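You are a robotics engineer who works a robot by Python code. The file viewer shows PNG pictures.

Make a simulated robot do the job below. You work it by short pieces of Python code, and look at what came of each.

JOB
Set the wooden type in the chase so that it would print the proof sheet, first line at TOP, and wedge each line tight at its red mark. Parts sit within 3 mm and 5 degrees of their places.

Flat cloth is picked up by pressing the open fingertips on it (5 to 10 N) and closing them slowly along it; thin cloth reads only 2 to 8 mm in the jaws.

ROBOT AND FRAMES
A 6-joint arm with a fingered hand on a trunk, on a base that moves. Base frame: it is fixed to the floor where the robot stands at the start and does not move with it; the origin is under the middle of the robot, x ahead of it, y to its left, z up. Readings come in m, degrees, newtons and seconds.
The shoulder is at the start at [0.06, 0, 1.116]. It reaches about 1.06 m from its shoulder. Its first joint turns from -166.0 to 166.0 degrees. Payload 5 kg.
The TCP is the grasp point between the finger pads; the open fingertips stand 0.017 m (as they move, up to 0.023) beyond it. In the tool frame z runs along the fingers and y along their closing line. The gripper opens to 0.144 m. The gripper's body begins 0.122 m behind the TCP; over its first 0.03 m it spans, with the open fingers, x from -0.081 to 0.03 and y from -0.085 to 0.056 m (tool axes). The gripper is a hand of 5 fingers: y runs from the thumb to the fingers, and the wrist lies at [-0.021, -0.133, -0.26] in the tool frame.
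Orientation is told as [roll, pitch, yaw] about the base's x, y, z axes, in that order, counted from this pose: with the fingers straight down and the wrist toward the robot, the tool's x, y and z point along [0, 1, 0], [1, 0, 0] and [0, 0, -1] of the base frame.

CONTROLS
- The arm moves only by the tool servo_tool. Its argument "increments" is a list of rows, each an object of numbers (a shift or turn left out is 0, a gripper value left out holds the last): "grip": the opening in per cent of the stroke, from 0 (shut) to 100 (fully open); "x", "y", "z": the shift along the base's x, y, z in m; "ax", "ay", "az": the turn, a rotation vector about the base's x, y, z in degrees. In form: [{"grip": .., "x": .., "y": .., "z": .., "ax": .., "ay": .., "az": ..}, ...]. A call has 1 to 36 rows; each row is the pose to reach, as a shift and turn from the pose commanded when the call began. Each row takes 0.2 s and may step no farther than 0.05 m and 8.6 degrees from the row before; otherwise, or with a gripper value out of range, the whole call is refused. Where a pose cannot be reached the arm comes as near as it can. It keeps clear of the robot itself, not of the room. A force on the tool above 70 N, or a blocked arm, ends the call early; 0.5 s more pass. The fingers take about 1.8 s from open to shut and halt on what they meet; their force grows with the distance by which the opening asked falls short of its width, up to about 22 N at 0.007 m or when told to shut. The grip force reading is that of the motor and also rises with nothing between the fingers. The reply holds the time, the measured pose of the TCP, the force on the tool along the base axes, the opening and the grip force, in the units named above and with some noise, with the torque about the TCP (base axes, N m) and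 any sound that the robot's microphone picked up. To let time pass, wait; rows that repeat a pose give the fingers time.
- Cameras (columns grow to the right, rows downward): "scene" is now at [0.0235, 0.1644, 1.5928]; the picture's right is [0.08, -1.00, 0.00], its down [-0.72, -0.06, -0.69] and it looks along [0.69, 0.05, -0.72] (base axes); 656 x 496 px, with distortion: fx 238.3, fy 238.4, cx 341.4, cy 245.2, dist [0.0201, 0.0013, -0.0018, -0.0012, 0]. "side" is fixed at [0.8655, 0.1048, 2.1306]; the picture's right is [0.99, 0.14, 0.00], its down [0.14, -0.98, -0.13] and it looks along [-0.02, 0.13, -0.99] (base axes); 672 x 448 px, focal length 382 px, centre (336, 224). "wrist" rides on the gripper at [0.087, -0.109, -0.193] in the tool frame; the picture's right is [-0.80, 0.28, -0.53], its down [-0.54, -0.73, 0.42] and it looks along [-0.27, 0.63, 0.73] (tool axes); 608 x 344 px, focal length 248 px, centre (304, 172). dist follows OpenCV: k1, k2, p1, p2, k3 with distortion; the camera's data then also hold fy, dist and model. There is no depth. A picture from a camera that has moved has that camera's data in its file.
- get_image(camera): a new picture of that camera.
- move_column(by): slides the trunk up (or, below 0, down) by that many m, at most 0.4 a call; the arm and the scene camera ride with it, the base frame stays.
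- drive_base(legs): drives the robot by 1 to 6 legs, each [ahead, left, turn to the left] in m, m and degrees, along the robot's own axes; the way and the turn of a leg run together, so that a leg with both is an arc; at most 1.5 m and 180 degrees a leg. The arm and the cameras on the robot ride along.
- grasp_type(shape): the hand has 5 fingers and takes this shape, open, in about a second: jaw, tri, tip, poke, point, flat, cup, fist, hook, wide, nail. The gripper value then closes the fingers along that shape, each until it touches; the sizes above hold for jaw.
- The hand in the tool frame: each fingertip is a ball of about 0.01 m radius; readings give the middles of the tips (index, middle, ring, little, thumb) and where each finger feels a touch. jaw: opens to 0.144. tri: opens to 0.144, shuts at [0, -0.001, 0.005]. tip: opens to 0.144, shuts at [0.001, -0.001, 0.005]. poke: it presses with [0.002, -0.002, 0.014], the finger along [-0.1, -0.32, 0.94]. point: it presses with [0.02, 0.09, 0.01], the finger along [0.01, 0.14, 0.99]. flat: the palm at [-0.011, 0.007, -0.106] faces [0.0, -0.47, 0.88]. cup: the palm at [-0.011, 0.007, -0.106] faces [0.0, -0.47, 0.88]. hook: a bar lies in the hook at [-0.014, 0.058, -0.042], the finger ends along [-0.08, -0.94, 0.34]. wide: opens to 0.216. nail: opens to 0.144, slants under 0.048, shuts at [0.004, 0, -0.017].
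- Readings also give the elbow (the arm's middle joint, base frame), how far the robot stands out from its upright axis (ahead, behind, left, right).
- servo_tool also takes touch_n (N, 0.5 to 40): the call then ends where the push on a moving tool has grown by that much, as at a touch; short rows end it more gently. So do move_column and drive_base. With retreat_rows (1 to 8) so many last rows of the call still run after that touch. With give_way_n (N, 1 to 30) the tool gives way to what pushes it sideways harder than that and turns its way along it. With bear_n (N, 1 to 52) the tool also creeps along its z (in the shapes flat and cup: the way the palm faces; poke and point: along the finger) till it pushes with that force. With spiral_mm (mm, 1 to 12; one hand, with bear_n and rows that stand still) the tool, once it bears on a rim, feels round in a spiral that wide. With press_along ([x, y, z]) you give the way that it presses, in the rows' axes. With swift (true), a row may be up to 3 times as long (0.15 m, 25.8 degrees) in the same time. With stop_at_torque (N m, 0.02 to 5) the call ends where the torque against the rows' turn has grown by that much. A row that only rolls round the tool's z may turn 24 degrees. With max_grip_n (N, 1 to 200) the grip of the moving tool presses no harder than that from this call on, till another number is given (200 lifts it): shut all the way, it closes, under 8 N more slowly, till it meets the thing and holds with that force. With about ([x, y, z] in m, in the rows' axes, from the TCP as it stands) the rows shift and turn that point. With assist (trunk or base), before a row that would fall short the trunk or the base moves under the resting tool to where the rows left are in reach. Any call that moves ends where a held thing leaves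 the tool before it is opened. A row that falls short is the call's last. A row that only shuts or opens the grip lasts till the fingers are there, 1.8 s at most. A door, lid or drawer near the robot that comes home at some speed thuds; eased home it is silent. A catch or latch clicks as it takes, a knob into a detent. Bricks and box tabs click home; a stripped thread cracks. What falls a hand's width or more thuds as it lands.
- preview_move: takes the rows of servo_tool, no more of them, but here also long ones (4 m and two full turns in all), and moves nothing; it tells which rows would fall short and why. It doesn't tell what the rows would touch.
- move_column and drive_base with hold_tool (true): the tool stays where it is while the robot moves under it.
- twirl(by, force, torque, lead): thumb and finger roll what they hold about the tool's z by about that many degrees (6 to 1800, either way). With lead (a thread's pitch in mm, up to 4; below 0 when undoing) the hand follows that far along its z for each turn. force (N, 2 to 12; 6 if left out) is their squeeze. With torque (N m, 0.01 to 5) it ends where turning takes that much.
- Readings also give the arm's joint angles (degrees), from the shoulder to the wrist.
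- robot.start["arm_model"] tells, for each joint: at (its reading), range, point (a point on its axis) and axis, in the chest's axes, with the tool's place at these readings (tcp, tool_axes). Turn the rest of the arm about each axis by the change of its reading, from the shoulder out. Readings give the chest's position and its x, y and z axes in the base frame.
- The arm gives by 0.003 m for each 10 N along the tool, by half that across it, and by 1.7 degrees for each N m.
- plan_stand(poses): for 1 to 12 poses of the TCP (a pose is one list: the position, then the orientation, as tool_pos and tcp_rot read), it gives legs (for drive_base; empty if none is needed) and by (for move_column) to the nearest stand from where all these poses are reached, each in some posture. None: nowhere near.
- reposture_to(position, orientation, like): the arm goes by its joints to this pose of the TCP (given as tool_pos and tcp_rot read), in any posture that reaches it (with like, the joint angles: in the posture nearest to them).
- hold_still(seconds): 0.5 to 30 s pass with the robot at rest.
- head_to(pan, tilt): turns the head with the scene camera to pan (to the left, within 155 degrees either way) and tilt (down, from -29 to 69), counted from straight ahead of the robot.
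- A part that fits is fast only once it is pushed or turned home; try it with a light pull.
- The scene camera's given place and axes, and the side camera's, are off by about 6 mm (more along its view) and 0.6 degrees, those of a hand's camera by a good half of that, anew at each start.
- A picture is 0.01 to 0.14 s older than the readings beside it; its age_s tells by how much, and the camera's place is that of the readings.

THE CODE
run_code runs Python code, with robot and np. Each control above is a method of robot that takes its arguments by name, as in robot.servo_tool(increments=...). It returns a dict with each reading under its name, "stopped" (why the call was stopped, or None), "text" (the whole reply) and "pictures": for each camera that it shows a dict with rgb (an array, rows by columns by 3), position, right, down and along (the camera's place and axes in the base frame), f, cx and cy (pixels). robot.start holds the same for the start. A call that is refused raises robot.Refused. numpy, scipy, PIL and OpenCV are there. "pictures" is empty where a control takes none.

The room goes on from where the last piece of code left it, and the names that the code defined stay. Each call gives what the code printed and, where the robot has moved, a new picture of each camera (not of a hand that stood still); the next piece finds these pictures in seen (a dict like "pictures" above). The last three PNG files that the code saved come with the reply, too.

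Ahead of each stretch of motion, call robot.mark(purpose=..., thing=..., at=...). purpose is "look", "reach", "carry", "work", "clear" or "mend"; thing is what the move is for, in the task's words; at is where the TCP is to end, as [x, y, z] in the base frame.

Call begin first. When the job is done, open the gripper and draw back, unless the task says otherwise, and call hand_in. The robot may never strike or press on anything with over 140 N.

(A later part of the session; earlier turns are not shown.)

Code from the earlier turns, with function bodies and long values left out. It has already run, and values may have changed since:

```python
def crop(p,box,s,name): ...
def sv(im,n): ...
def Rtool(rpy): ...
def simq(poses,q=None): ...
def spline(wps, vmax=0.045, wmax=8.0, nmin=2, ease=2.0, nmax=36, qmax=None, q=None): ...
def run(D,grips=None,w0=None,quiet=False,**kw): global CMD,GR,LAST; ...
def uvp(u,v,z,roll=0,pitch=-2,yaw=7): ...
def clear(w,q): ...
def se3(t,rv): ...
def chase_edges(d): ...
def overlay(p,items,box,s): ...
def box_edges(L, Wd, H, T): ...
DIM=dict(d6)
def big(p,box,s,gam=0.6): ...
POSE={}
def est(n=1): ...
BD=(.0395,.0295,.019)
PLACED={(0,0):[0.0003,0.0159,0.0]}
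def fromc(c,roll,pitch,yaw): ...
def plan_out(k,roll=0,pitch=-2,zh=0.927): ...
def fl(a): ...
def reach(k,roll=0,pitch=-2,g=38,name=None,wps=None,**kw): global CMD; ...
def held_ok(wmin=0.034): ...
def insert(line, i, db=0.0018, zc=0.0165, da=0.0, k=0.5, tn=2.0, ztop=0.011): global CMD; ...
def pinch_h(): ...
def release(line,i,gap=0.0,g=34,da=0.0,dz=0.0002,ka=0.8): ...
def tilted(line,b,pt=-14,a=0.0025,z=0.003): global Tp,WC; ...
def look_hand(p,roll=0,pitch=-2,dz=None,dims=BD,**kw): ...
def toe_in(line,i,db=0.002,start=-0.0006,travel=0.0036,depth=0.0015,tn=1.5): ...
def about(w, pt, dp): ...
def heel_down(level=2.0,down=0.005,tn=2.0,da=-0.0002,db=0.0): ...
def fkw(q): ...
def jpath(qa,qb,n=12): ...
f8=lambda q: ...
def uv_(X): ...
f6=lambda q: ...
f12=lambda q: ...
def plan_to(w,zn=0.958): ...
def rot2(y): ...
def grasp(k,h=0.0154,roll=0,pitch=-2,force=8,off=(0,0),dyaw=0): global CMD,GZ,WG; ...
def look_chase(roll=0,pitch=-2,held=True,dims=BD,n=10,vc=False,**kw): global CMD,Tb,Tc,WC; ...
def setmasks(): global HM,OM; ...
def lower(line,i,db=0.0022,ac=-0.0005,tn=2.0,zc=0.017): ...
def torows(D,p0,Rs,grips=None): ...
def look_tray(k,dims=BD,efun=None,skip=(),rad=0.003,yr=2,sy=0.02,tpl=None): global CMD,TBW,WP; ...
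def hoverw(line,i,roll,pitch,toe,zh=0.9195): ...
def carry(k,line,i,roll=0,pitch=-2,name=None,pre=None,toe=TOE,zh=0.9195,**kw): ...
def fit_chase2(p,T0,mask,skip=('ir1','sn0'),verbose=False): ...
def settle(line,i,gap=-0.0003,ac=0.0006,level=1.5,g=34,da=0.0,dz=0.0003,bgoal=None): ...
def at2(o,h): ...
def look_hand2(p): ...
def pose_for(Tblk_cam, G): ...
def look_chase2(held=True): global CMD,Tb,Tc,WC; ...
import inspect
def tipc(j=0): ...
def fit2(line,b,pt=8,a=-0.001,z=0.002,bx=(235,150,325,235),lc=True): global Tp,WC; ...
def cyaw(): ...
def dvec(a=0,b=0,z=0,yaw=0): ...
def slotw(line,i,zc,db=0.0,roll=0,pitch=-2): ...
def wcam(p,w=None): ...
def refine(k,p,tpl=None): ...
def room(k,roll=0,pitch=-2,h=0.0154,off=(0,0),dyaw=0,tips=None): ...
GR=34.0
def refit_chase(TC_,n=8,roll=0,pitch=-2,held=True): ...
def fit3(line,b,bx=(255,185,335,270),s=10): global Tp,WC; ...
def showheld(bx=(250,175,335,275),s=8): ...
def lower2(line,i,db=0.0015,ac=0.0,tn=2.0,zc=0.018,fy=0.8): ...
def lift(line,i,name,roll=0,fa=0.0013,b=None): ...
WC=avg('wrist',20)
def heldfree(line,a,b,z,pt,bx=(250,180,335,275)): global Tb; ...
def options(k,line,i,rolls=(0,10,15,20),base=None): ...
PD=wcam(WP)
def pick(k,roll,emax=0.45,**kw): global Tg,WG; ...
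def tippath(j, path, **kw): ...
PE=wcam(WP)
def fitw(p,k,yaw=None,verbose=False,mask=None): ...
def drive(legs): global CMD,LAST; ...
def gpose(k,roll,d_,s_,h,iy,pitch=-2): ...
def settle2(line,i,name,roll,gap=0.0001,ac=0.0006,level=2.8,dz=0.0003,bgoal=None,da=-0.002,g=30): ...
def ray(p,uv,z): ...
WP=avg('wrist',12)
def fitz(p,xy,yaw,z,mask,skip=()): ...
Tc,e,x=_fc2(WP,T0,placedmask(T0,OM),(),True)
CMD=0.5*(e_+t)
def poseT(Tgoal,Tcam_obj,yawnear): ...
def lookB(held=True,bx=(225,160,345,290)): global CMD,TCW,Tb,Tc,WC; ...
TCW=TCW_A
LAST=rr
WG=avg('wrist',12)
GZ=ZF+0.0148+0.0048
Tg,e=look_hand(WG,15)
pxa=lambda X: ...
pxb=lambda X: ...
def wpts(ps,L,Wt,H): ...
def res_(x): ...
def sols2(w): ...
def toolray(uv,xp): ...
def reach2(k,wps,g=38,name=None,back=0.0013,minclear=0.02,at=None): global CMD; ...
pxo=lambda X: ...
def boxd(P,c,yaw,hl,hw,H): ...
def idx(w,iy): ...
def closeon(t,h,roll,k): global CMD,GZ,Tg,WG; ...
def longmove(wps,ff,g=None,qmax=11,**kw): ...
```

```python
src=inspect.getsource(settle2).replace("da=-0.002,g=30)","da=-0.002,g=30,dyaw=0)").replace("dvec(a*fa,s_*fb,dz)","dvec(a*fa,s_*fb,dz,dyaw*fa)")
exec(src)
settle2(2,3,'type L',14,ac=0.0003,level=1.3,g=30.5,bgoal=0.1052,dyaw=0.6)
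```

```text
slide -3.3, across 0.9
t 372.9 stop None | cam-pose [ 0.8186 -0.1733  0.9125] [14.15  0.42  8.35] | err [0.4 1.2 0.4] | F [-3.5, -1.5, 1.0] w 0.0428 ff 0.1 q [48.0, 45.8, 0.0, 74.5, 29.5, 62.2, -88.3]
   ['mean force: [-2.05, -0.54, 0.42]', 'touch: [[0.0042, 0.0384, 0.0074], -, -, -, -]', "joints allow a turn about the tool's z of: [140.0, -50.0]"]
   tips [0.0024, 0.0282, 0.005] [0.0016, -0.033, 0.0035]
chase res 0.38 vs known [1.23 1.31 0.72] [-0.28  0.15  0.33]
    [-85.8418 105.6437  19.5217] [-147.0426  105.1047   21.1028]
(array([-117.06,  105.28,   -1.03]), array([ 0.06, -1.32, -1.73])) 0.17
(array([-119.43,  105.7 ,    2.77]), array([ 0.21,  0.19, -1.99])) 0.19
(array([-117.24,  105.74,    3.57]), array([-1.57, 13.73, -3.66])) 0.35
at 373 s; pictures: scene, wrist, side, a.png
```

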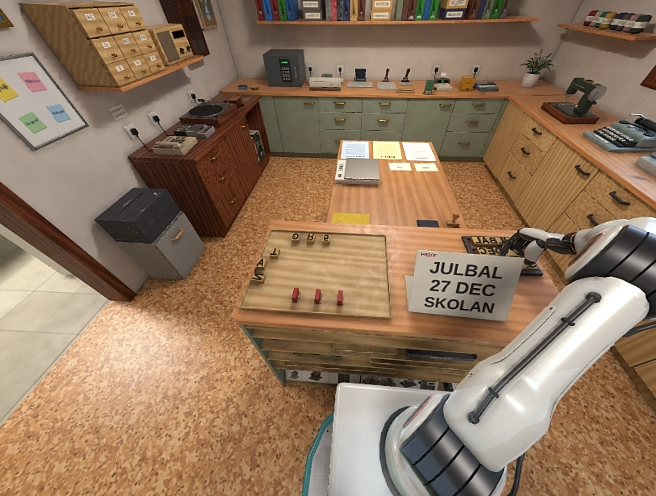

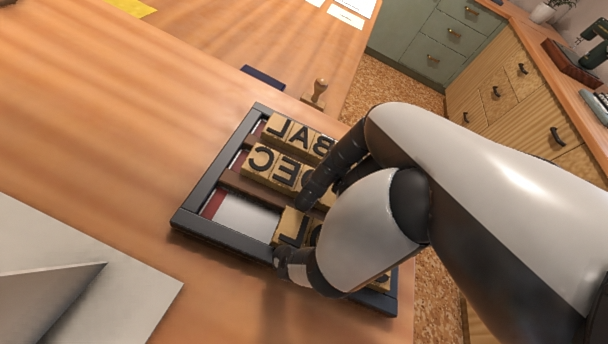

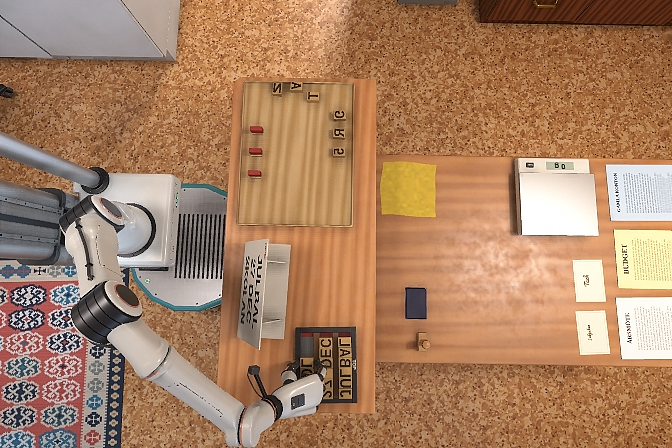

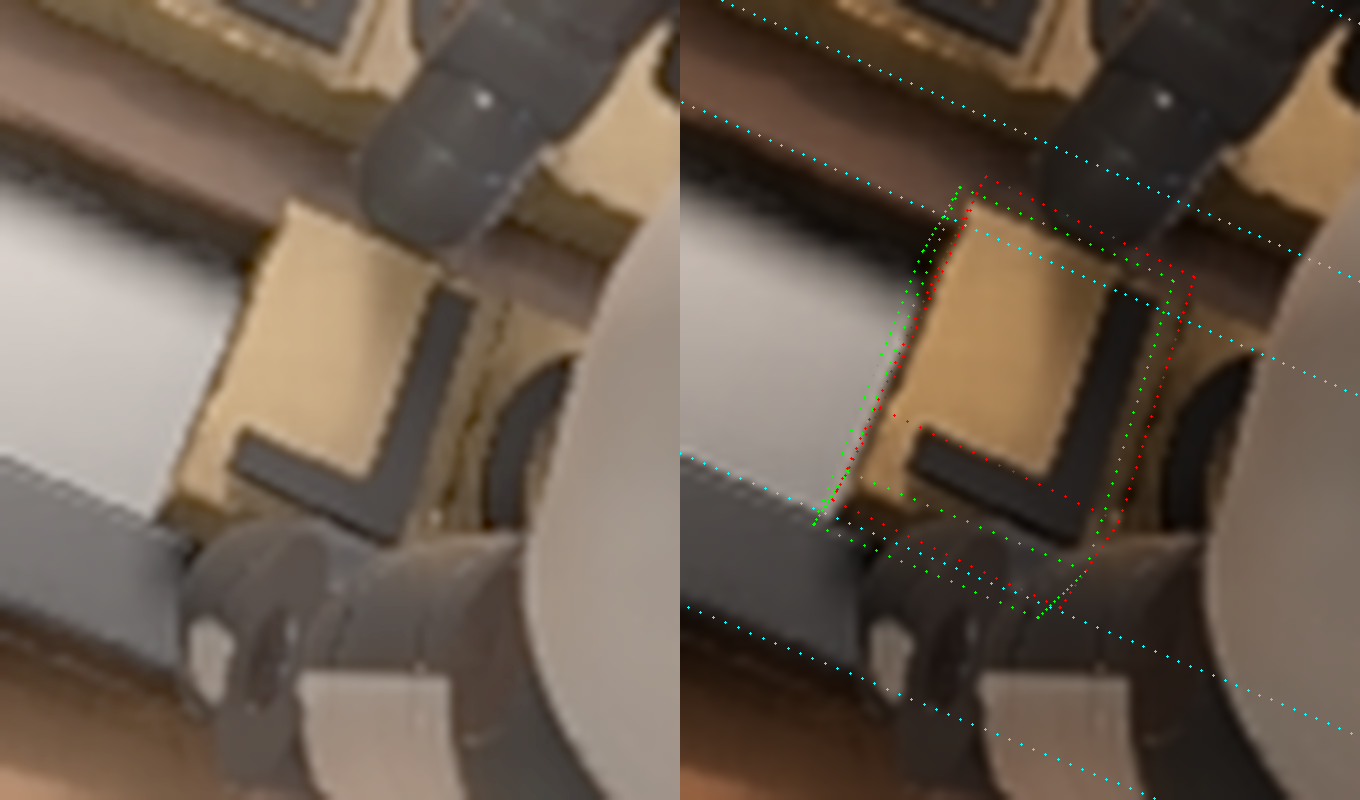

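```python
PLACED[2,3]=[-0.1168,0.1053,0];PLACED[2,2]=[-0.1168,0.0753,0]
TCW=TCW@se3([0.0003,0.0002,0],[0,0,0])@se3([-0.1,0.1,0],[0,0,np.radians(0.15)])@se3([0.1,-0.1,0],[0,0,0])
for p_ in(PD,PE):
    for k in('A1','N'):
        try: refine(k,p_)
        except Exception as ex: print(k,ex)
k='A1';r_=20
w=fromc(np.r_[POSE[k][:2]+rot2(6)@[0.001,-0.001],0.927],r_,-2,POSE[k][2])
near=w+np.r_[0.02,-0.045,0.03,0,0,0]
wps=[CMD+dvec(-0.003,0,0.03),uvp(0.86,-0.15,0.965,16,-1,8),uvp(0.885,0.03,0.975,19,-2,8),uvp(0.83,0.25,0.975,20,-2,7),near,w]
reach2(k,wps,g=34,back=0.003)
look_tray(k);room(k,r_)
crop(WP,(215,150,360,344),6,'b.png')
```

```text
A1 [0.649  0.7174 6.2052] -> [0.6491 0.7177 5.8886] 0.08 0.6
N [  0.5864   0.7005 -86.2806] -> [  0.5869   0.7009 -86.1125] 0.16 0.54
A1 [0.649  0.7174 6.2052] -> [0.6487 0.7164 6.5277] 0.14 0.78
N [  0.5864   0.7005 -86.2806] -> [  0.5861   0.6992 -85.5658] 0.18 0.78
rows 30 ikerr 0.0001 clear 0.040 cam qend [-48.  29. 103. -71.  21. 107.] min|q6| 6.0
t 380.0 stop None | cam-pose [0.6505 0.7153 0.9322] [20.01 -1.85  6.41] | err [-0.2  0.5  1.2] | F [-0.2, 1.1, 0.1] w 0.049 ff 0.0 q [-47.1, 28.4, 0.0, 103.0, -69.3, 20.7, 105.8]
   ["joints allow a turn about the tool's z of: [120.0, -10.0]"]
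   real-wanted [1.4 0.6 0.6 0.  0.1 0.2]
   by glyph [0.6488 0.7176 7.7772] 0.2 0.53
A1 seen at [0.6483 0.7174 6.3333] change [-0.6 -0.   0.1] res 0.2
   index centre to blocks [(13.7, 'A1'), (22.0, 'T'), (81.6, 'N')] z 15.2 u,v 0.7646 0.6329
   thumb centre to blocks [(11.0, 'N'), (17.0, 'A1'), (79.7, 'T')] z 14.2 u,v 0.6939 0.6330
at 380 s; pictures: scene, wrist, side, a.png, b.png
```

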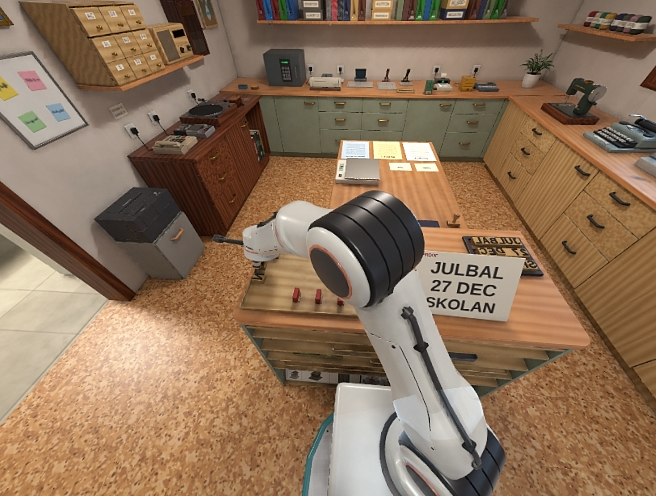

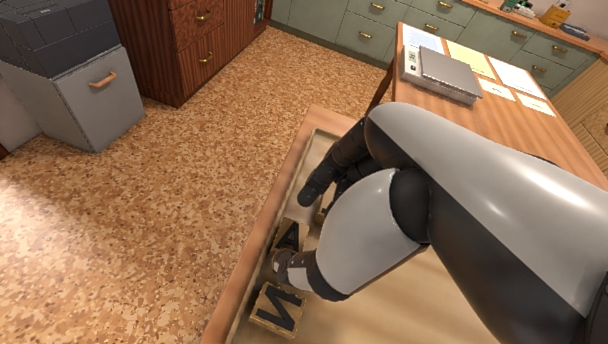

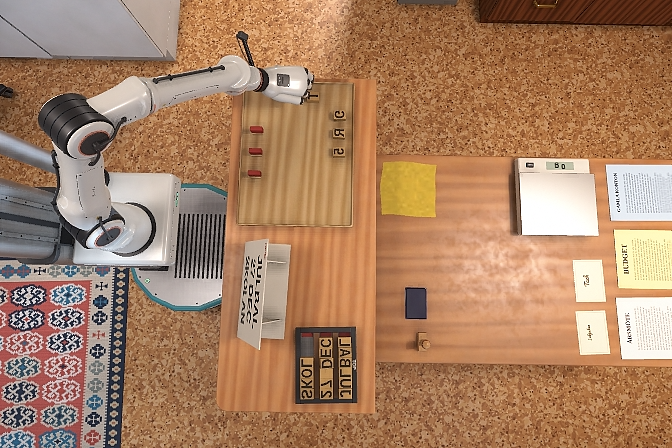

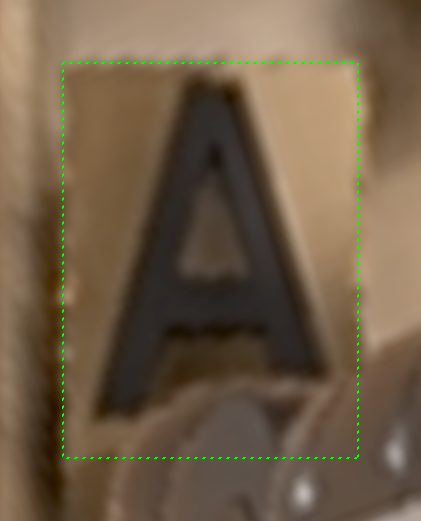

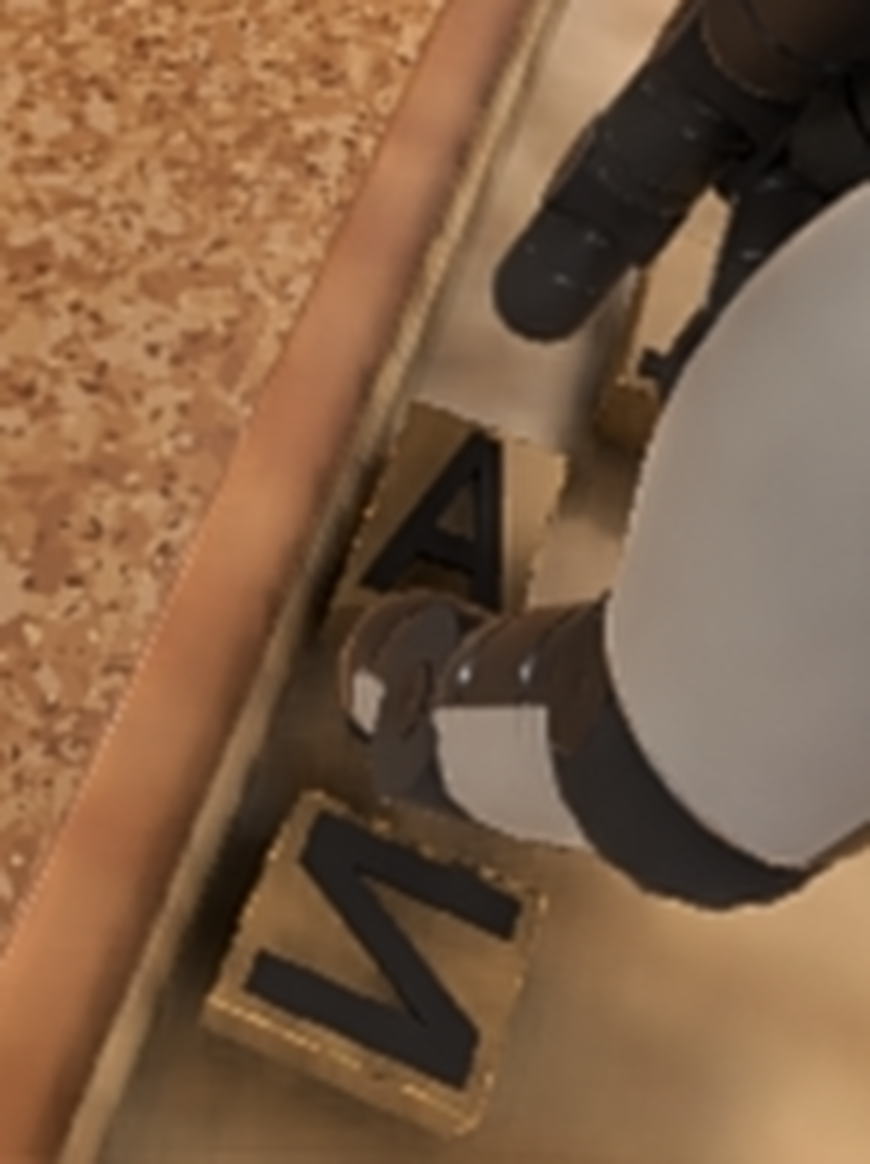

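```python
PA=wcam(WP);oN=refine('N',PA);POSE['A1']=np.array([0.6487,0.7174,6.4])
iy=LAST['fingertips'][0][1];sep=(iy-LAST['fingertips'][4][1])*1e3;print(sep)
D=np.array([gpose('A1',20,sep-40-dt,-0.5,h,iy) for dt,h in((12.5,.036),(12.5,.031),(12.3,.026),(11.5,.022),(10,.0185),(8.8,.0158))])
rr=run(D,None,touch_n=3)
assert not rr['stopped']
closeon(D[-1],0.0158,20,'A1')
```

```text
N [  0.5864   0.7005 -86.2806] -> [  0.5866   0.7002 -86.2323] 0.17 0.65
70.7
t 381.5 stop None | cam-pose [0.6547 0.7165 0.9051] [20.   -1.84  6.43] | err [-0.1  0.6 -1.2] | F [-0.4, -0.3, 0.4] w 0.0494 ff 0.0 q [-46.8, 31.4, 0.0, 102.9, -77.3, 19.2, 114.7]
   ["joints allow a turn about the tool's z of: [120.0, -10.0]"]
t 383.1 stop None | cam-pose [0.6545 0.7165 0.9049] [19.98 -1.84  6.41] | err [-0.3  0.6 -1.4] | F [-0.5, 0.2, -0.6] w 0.0347 ff 7.6 q [-46.9, 31.4, 0.0, 103.0, -77.5, 19.2, 114.9]
   ['mean force: [-0.17, -0.08, 0.21]', 'touch: [[0.0005, 0.0202, 0.0059], -, -, -, [-0.0005, -0.0197, 0.0052]]', "joints allow a turn about the tool's z of: [120.0, -10.0]"]
[-0.6  0.3 -1.4 -0.1  0.2  0. ]
in hand vs nominal [-1.54  1.02  0.15] [-0.08 -0.12  0.3 ] res 0.16 tips -1.5
   tips [0.0007, 0.0263, 0.0061] [0.0004, -0.0296, 0.0046]
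at 383 s; pictures: scene, wrist, side, a.png
```

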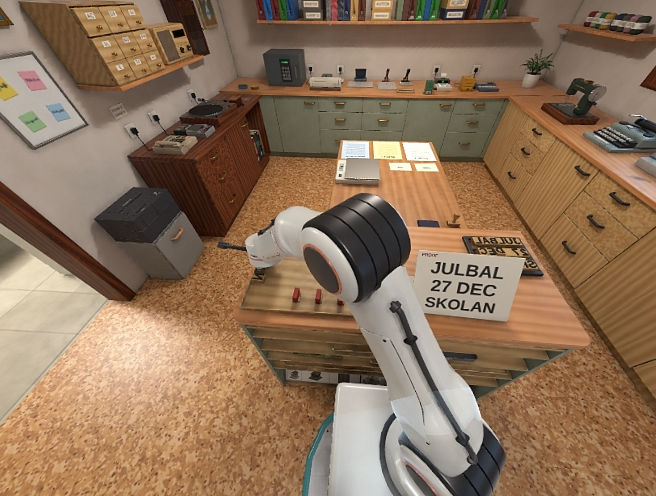

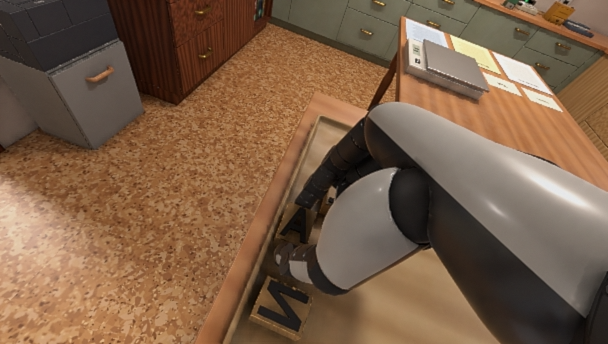

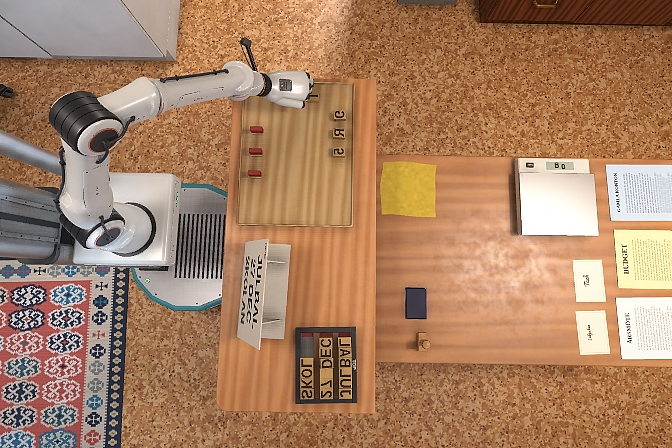

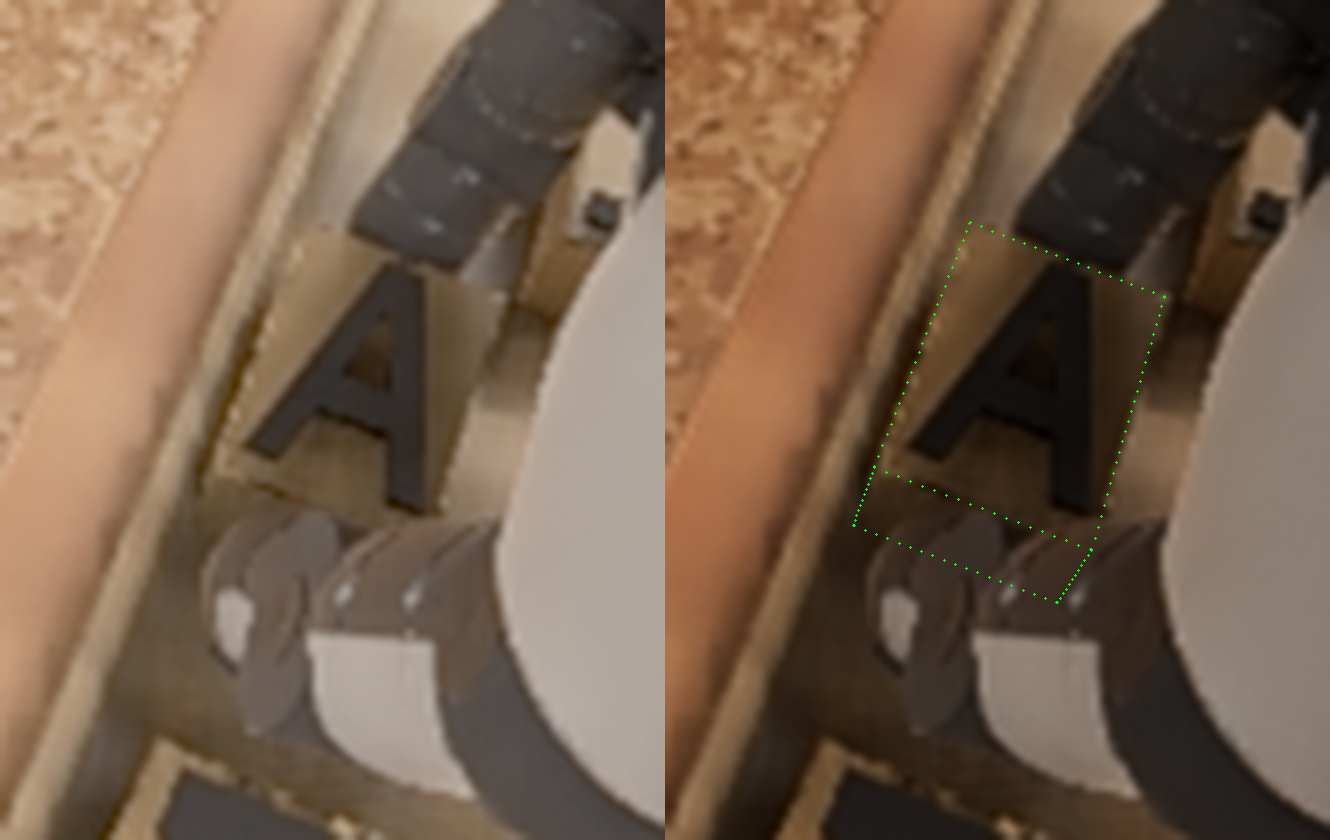

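```python
PA2=wcam(WG,est())
GZ-=0.0004
carry('A1',2,4,20,pre=[CMD+[0,0,0.036,0,0,0],uvp(0.83,0.27,0.975,20,-2,7),uvp(0.89,0.04,0.975,20,-1,8),uvp(0.86,-0.13,0.963,20,1.5,8.5)],zh=0.9215)
assert not LAST['stopped']
look_chase(20,vc=True);showheld()
```

```text
rows 31 ikerr 0.0001 clear 0.050 thumb qend [ 47.  45.  75.  28.  68. -86.] min|q6| 6.0
t 390.0 stop None | cam-pose [ 0.8112 -0.1447  0.9257] [19.79  1.83  8.37] | err [-0.8 -3.8 -0.8] | F [-0.5, -0.4, 0.0] w 0.0343 ff 8.3 q [47.4, 44.9, 0.0, 74.8, 28.0, 67.7, -85.6]
   ['touch: [[0.0002, 0.0199, 0.0063], -, -, -, [-0.0005, -0.02, 0.0039]]', "joints allow a turn about the tool's z of: [140.0, -50.0]"]
   real-wanted [-1.4 -4.   0.1 -0.2 -0.2 -0.3]
{'of': (8, -0.21), 'ol': (62, -0.22), 'or': (22, -0.08), 'if': (2, 0.1), 'sf0': (3, 0.28), 'sl0': (5, -1.1), 'sf1': (1, 0.92), 'sn1': (12, 0.89), 'sl1': (5, -0.01), 'il0': (13, 0.58), 'il1': (13, 0.33), 'il2': (13, 0.22), 'in': (14, -0.08), 'on': (43, -0.15)}
chase res 0.31 vs known [-0.33 -0.06 -0.79] [-0.14  0.1   0.32]
in hand vs nominal [-1.54  0.1   0.01] [-0.14 -0.3   0.99] res 0.21 tips -0.9
held in chase [-117.33  135.07   21.11] [-0.14  3.42  0.36]
[-114.897   134.9621   34.6931] [-88.0945 134.6858  32.0857] [-143.9135  134.1934   35.9144]
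at 390 s; pictures: scene, wrist, side, a.png
```

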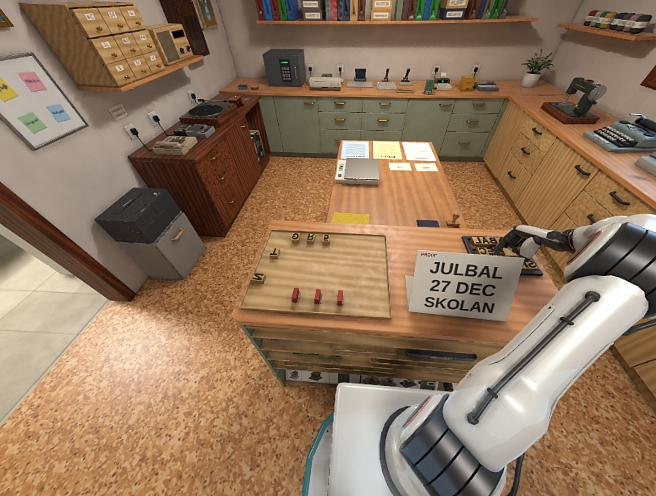

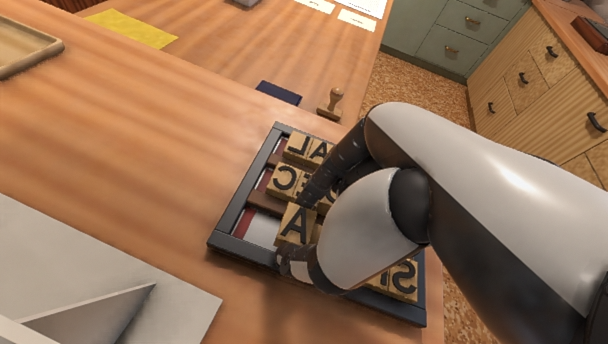

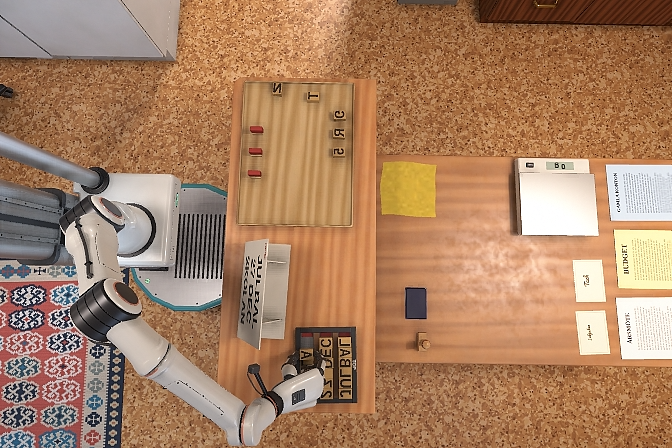

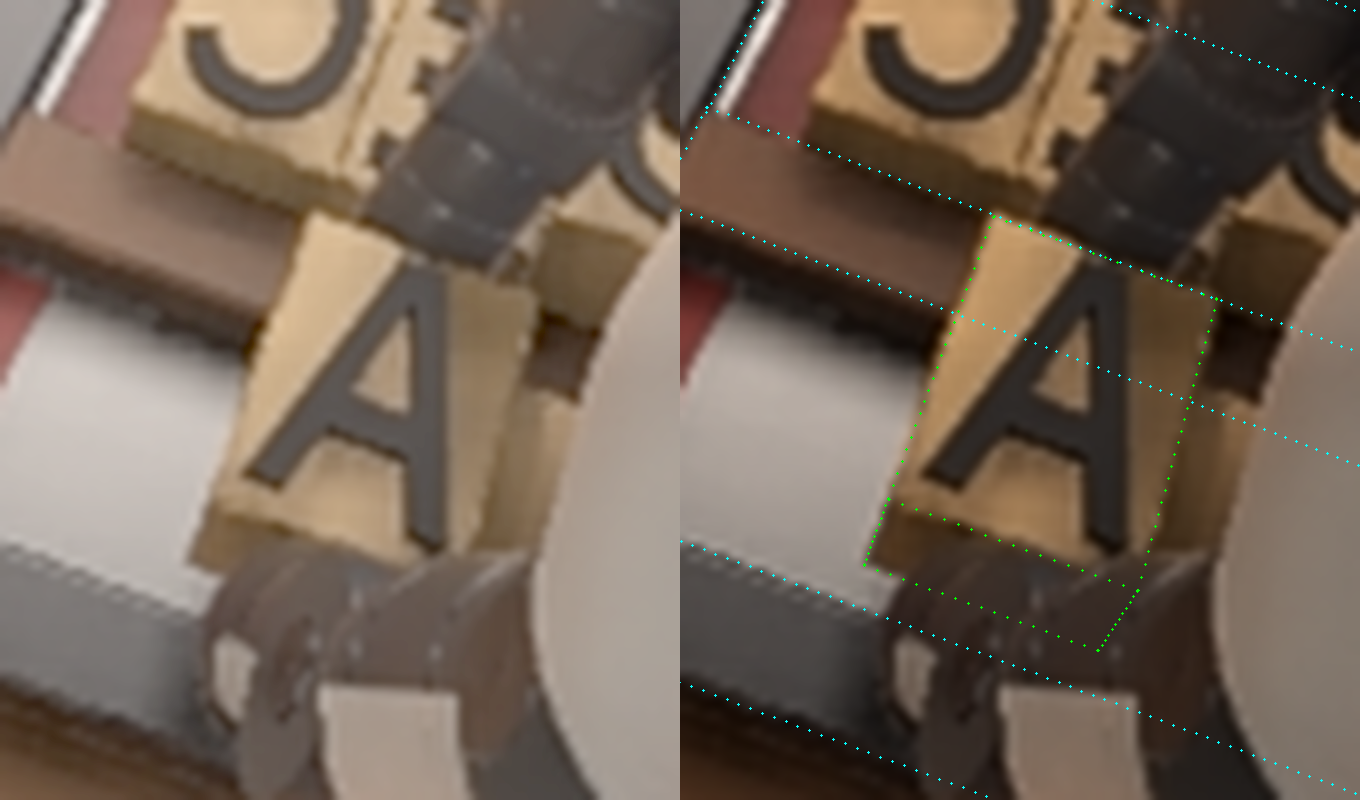

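```python
lower(2,4,db=0.0018,ac=-0.0006)
look_chase(20,vc=True);showheld()
```

```text
shift [ 0.4  2.1 -0.  -0.  -0.  -0.4]
t 392.0 stop stopped in row 8: the force on the tool changed by as much as was asked; the commanded pose now lies on the row's line, as far along as the tool got | cam-pose [ 0.8133 -0.1417  0.9132] [19.83  1.78  8.33] | err [1.3 1.1 3.7] | F [-0.2, 0.3, 0.8] w 0.0343 ff 8.0 q [47.2, 45.8, 0.0, 75.4, 29.2, 66.4, -86.3]
   ['touch: [[-0.0013, 0.0207, 0.0078], -, -, -, [-0.001, -0.02, 0.0042]]', "joints allow a turn about the tool's z of: [140.0, -50.0]", "stopped in row 8: the force on the tool changed by as much as was asked; the commanded pose now lies on the row's line, as far along as the tool got"]
{'of': (7, -0.38), 'ol': (63, -0.23), 'or': (19, -0.06), 'if': (2, 0.16), 'sf0': (3, 0.2), 'sl0': (5, -1.17), 'sf1': (3, 0.2), 'sn1': (11, 0.91), 'sl1': (4, 0.06), 'il0': (13, 0.51), 'il1': (13, 0.38), 'il2': (13, 0.3), 'in': (13, -0.5), 'on': (37, -0.43)}
chase res 0.42 vs known [ 0.37 -0.43 -0.08] [-0.14  0.1   0.17]
in hand vs nominal [-1.79 -0.   -0.04] [-0.16 -0.28  0.96] res 0.26 tips -0.9
held in chase [-115.99  137.8     7.26] [-0.14  3.41  0.47]
[-113.3228  137.7866   20.8752] [-86.5185 137.5755  18.2804] [-142.3379  136.948    22.0823]
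at 392 s; pictures: scene, wrist, side, a.png
```

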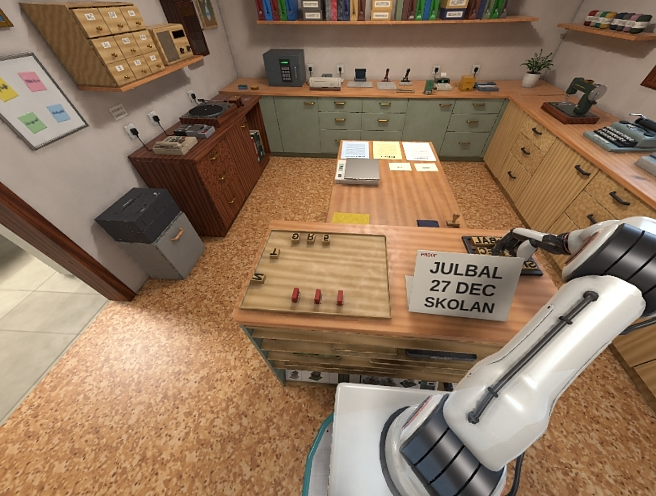

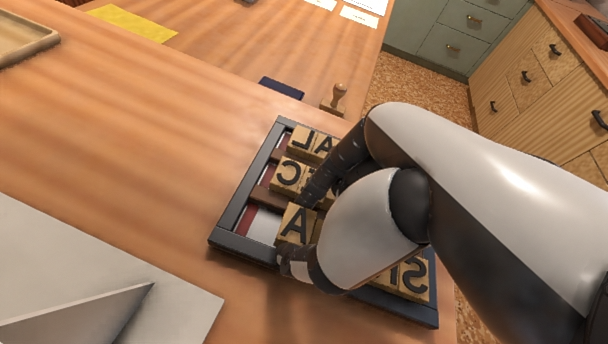

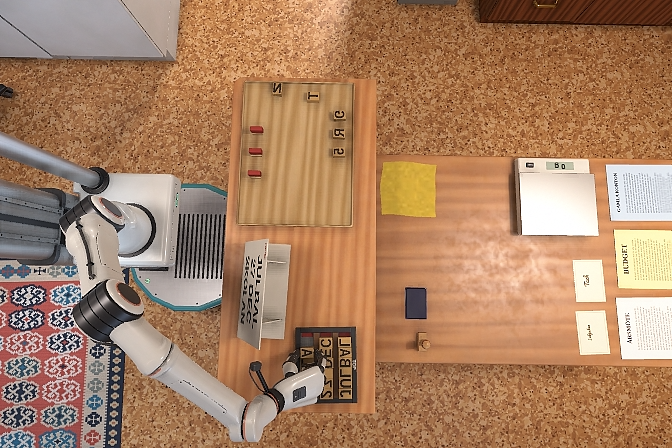

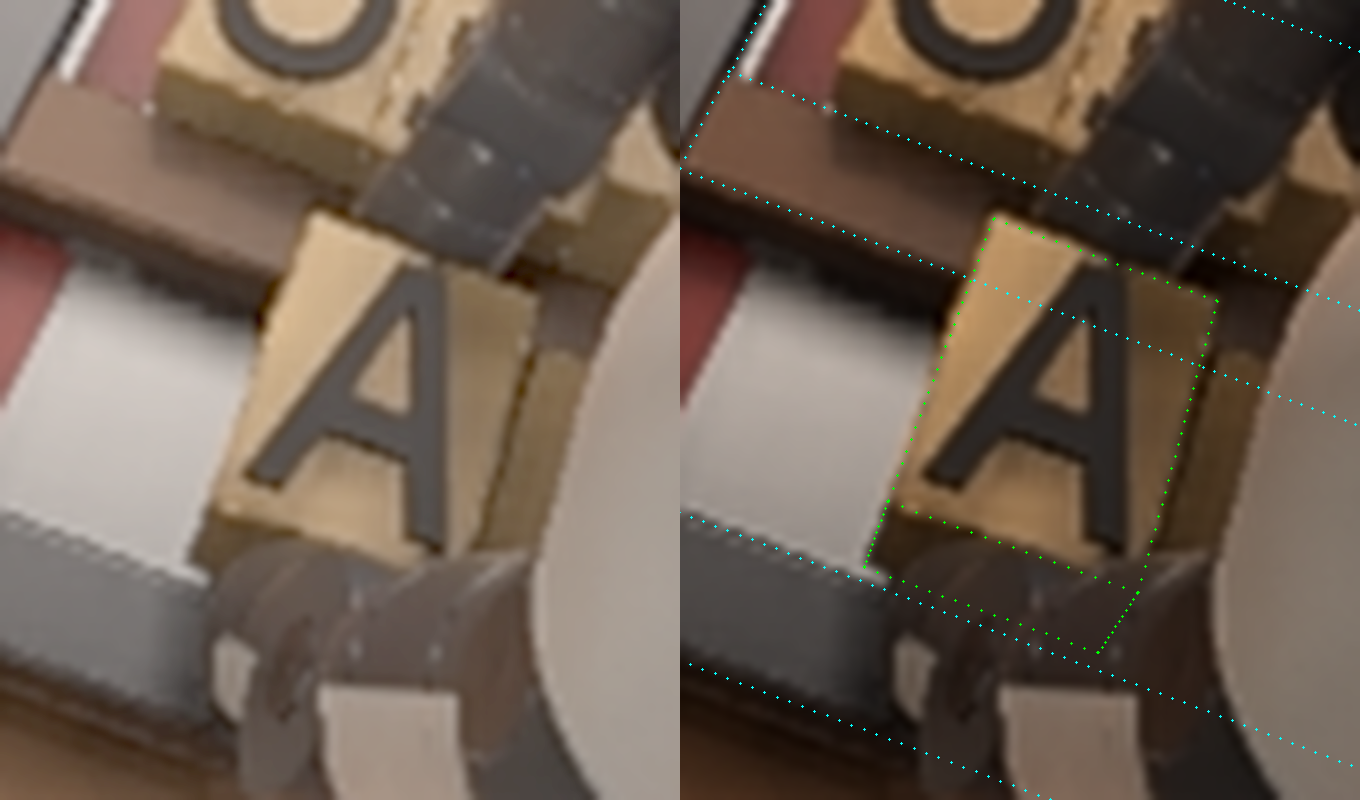

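```python
import inspect
settle2(2,4,'type A',20,ac=0.0003,level=2,g=30.5,bgoal=0.135)
```

```text
slide -2.8, across 0.3
t 394.1 stop None | cam-pose [ 0.8116 -0.1442  0.913 ] [20.15 -0.23  7.94] | err [-1.9  0.8  0.6] | F [-3.1, -0.3, 1.6] w 0.0449 ff 0.0 q [47.9, 45.3, 0.0, 76.9, 32.1, 65.6, -88.9]
   ['mean force: [-1.33, -0.13, 1.14]', 'touch: [[-0.0037, 0.0394, 0.0078], -, -, -, -]', "joints allow a turn about the tool's z of: [140.0, -50.0]"]
   tips [0.0007, 0.0312, 0.0052] [0.0, -0.0336, 0.0035]
chase res 0.29 vs known [ 0.24 -0.34 -0.29] [-0.13  0.06  0.29]
    [-84.5475 135.878   21.3279] [-149.3644  135.9594   22.4133]
(array([-116.59,  136.85,   -1.02]), array([-0.14, -0.54,  0.19])) 0.14
(array([-116.95,  136.83,    3.04]), array([ -0.17, -11.56,   0.35])) 0.12
(array([-117.44,  136.88,    3.57]), array([-0.14, 11.42, -0.22])) 0.14
at 394 s; pictures: scene, wrist, side, a.png
```

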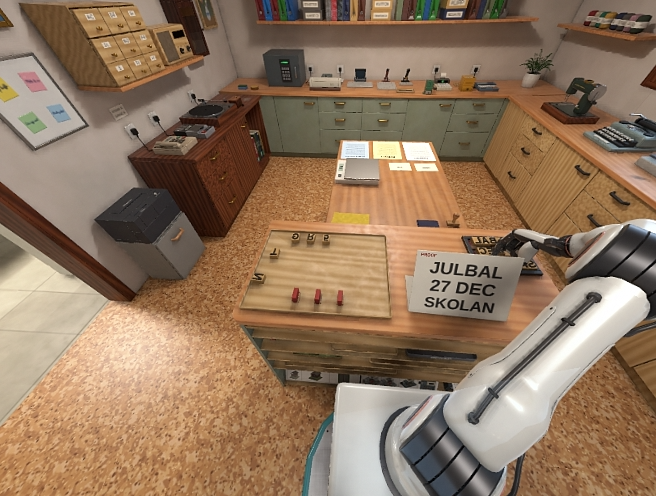

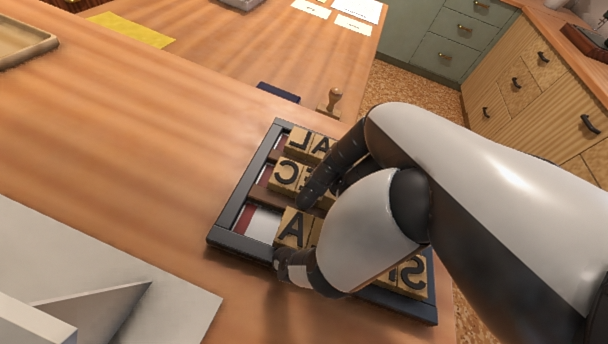

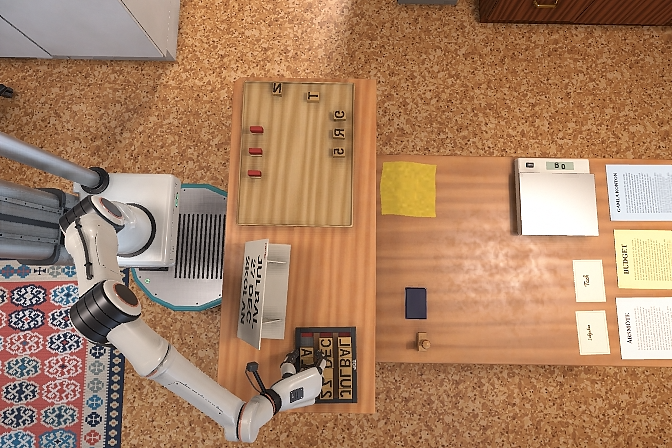

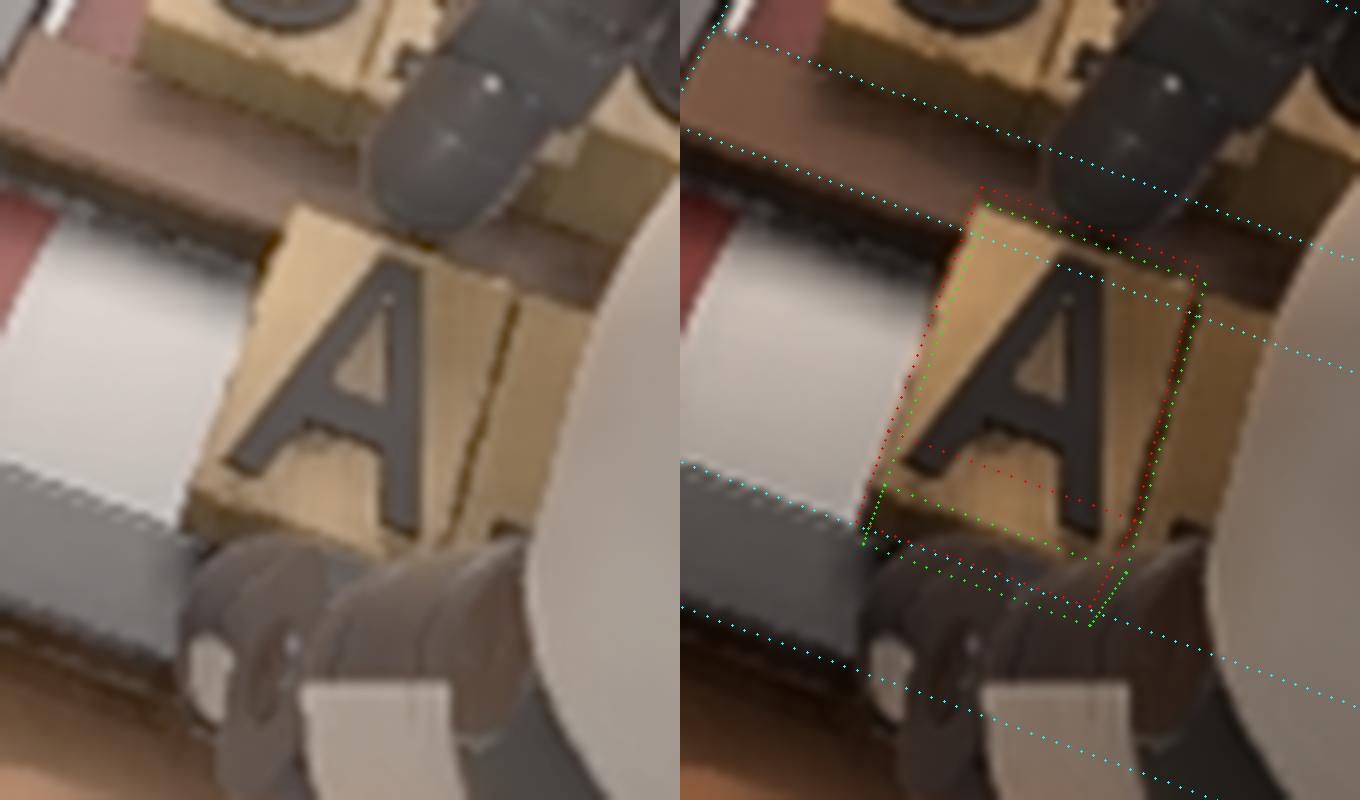

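```python
PLACED[2,4]=(PLACED[2,3][0] if isinstance(PLACED[2,3],tuple) else None,0.1368) if False else None
print({k:v for k,v in PLACED.items() if k[0]==2})
t0=tipc(0);print(t0)
```

```text
{(2, 0): [-0.116, 0.0151, 0], (2, 1): [-0.1165, 0.0453, 0], (2, 2): [-0.1168, 0.0753, 0], (2, 3): [-0.1168, 0.1053, 0], (2, 4): None}
[-84.5475 135.878   21.3279]
at 394 s; pictures: none, as the robot has not moved
```

```python
PLACED[2,4]=[-0.1166,0.1368,0]
tippath(0,[(-88.5,135.9,21.8,0),(-89,135.5,29,0.5),(-87,128,40,2),(-79,112,47,4),(-74,105,47,5),(-74,105,47,5)],thing='type D')
look_chase(20,5,held=False);print(tipc(0),tipc(4))
T1=Tc@se3([-0.058,0.105,-0.001],[0,0,0]);T2=Tc@se3([-0.058,0.135,-0.001],[0,0,0]);T3=Tc@se3([-0.058,0.1646,-0.001],[0,0,0])
bx=(225,160,345,290)
sv(np.hstack([big(WC,bx,6),overlay(WC,[(T,box_edges(*BD,T),(0,255,0)) for T in(T1,T2,T3)]+[(Tc,chase_edges(DIM),(0,255,255))],bx,6)]),'a.png')
```

```text
ik 0.0000 (np.float64(0.037070085859330956), 'cam')
t 396.5 stop None | cam-pose [ 0.827  -0.1704  0.941 ] [20.06  4.93  8.23] | err [-0.   3.  -0.7] | F [0.2, 0.1, 0.4] w 0.0446 ff 0.0 q [47.5, 50.3, 0.0, 62.5, 19.6, 75.0, -80.0]
   ["joints allow a turn about the tool's z of: [120.0, -30.0]"]
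chase res 0.42 vs known [ 1.01 -0.43 -0.02] [-0.17  0.08  0.26]
[-74.0796 106.8056  45.8965] [-137.9938  107.0882   52.0006]
at 396 s; pictures: scene, wrist, side, a.png
```

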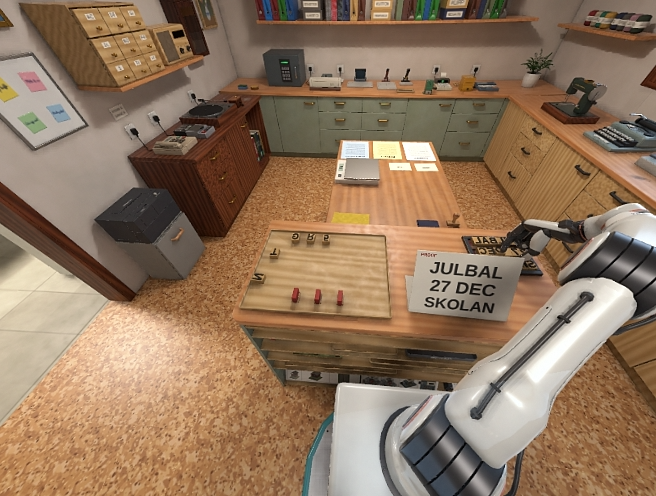

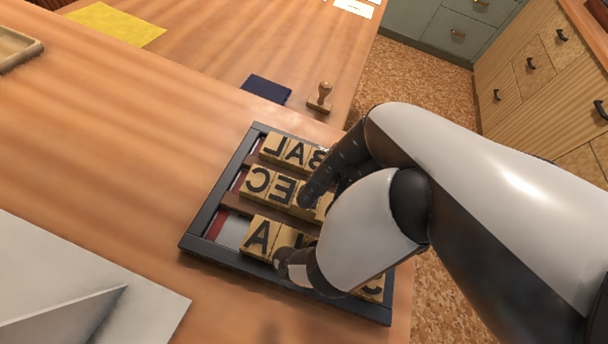

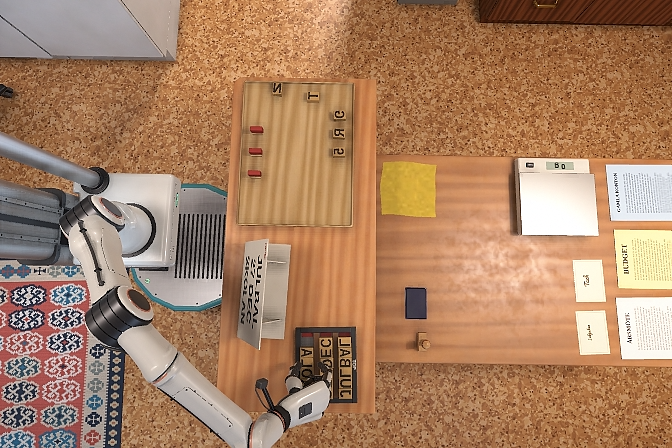

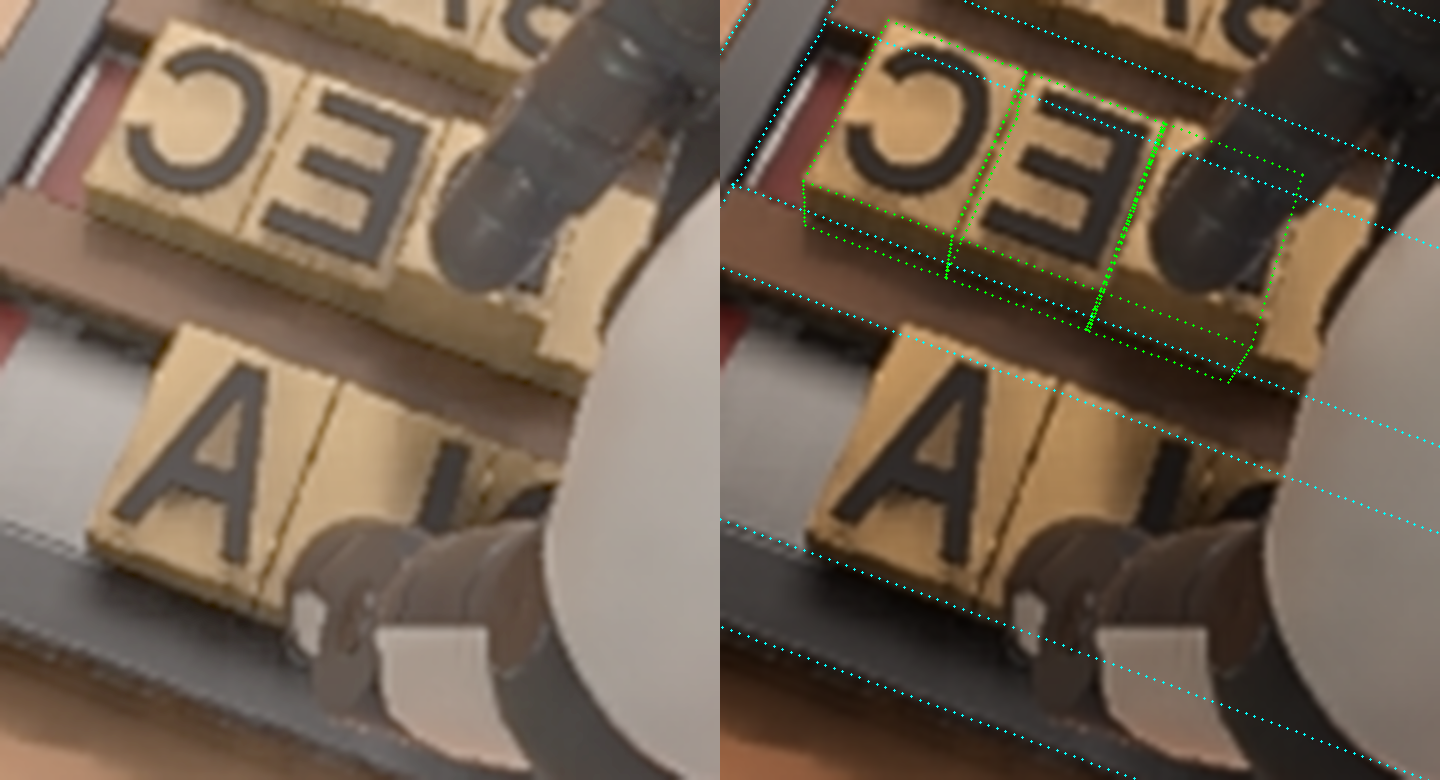

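```python
tippath(0,[(-73.5,105.5,40,0),(-73.5,105,36,0),(-73.5,105,33,0),(-73.5,105,31,0),(-73.5,105,29.5,0),(-73.5,105,28.5,0)],thing='type D',touch_n=9)
look_chase(20,5,held=False);print(tipc(0),tipc(4))
def showtypes(L,bx=(225,160,345,290),s=6):
    Ts=[Tc@se3([-0.058*l,b,-0.001],[0,0,0]) for l,b in L]
    sv(np.hstack([big(WC,bx,s),overlay(WC,[(T,box_edges(*BD,T),(0,255,0)) for T in Ts]+[(Tc,chase_edges(DIM),(0,255,255))],bx,s)]),'a.png')
showtypes([(1,.105),(1,.135),(1,.1646)])
```

```text
ik 0.0000 (np.float64(0.07585368197086687), 'cam')
t 398.2 stop None | cam-pose [ 0.8291 -0.1734  0.9251] [20.    4.65  8.14] | err [ 1.  -0.4  2.1] | F [-2.1, -0.4, 3.2] w 0.0405 ff 0.0 q [47.6, 51.7, 0.0, 62.2, 20.6, 73.9, -80.6]
   ['touch: [[-0.0075, 0.0312, 0.0139], -, -, -, -]', "joints allow a turn about the tool's z of: [120.0, -30.0]"]
chase res 0.32 vs known [ 1.23 -0.03  0.1 ] [-0.21  0.15  0.23]
[-75.1349 105.5352  30.2325] [-136.6509  104.5004   36.5286]
at 398 s; pictures: scene, wrist, side, a.png
```

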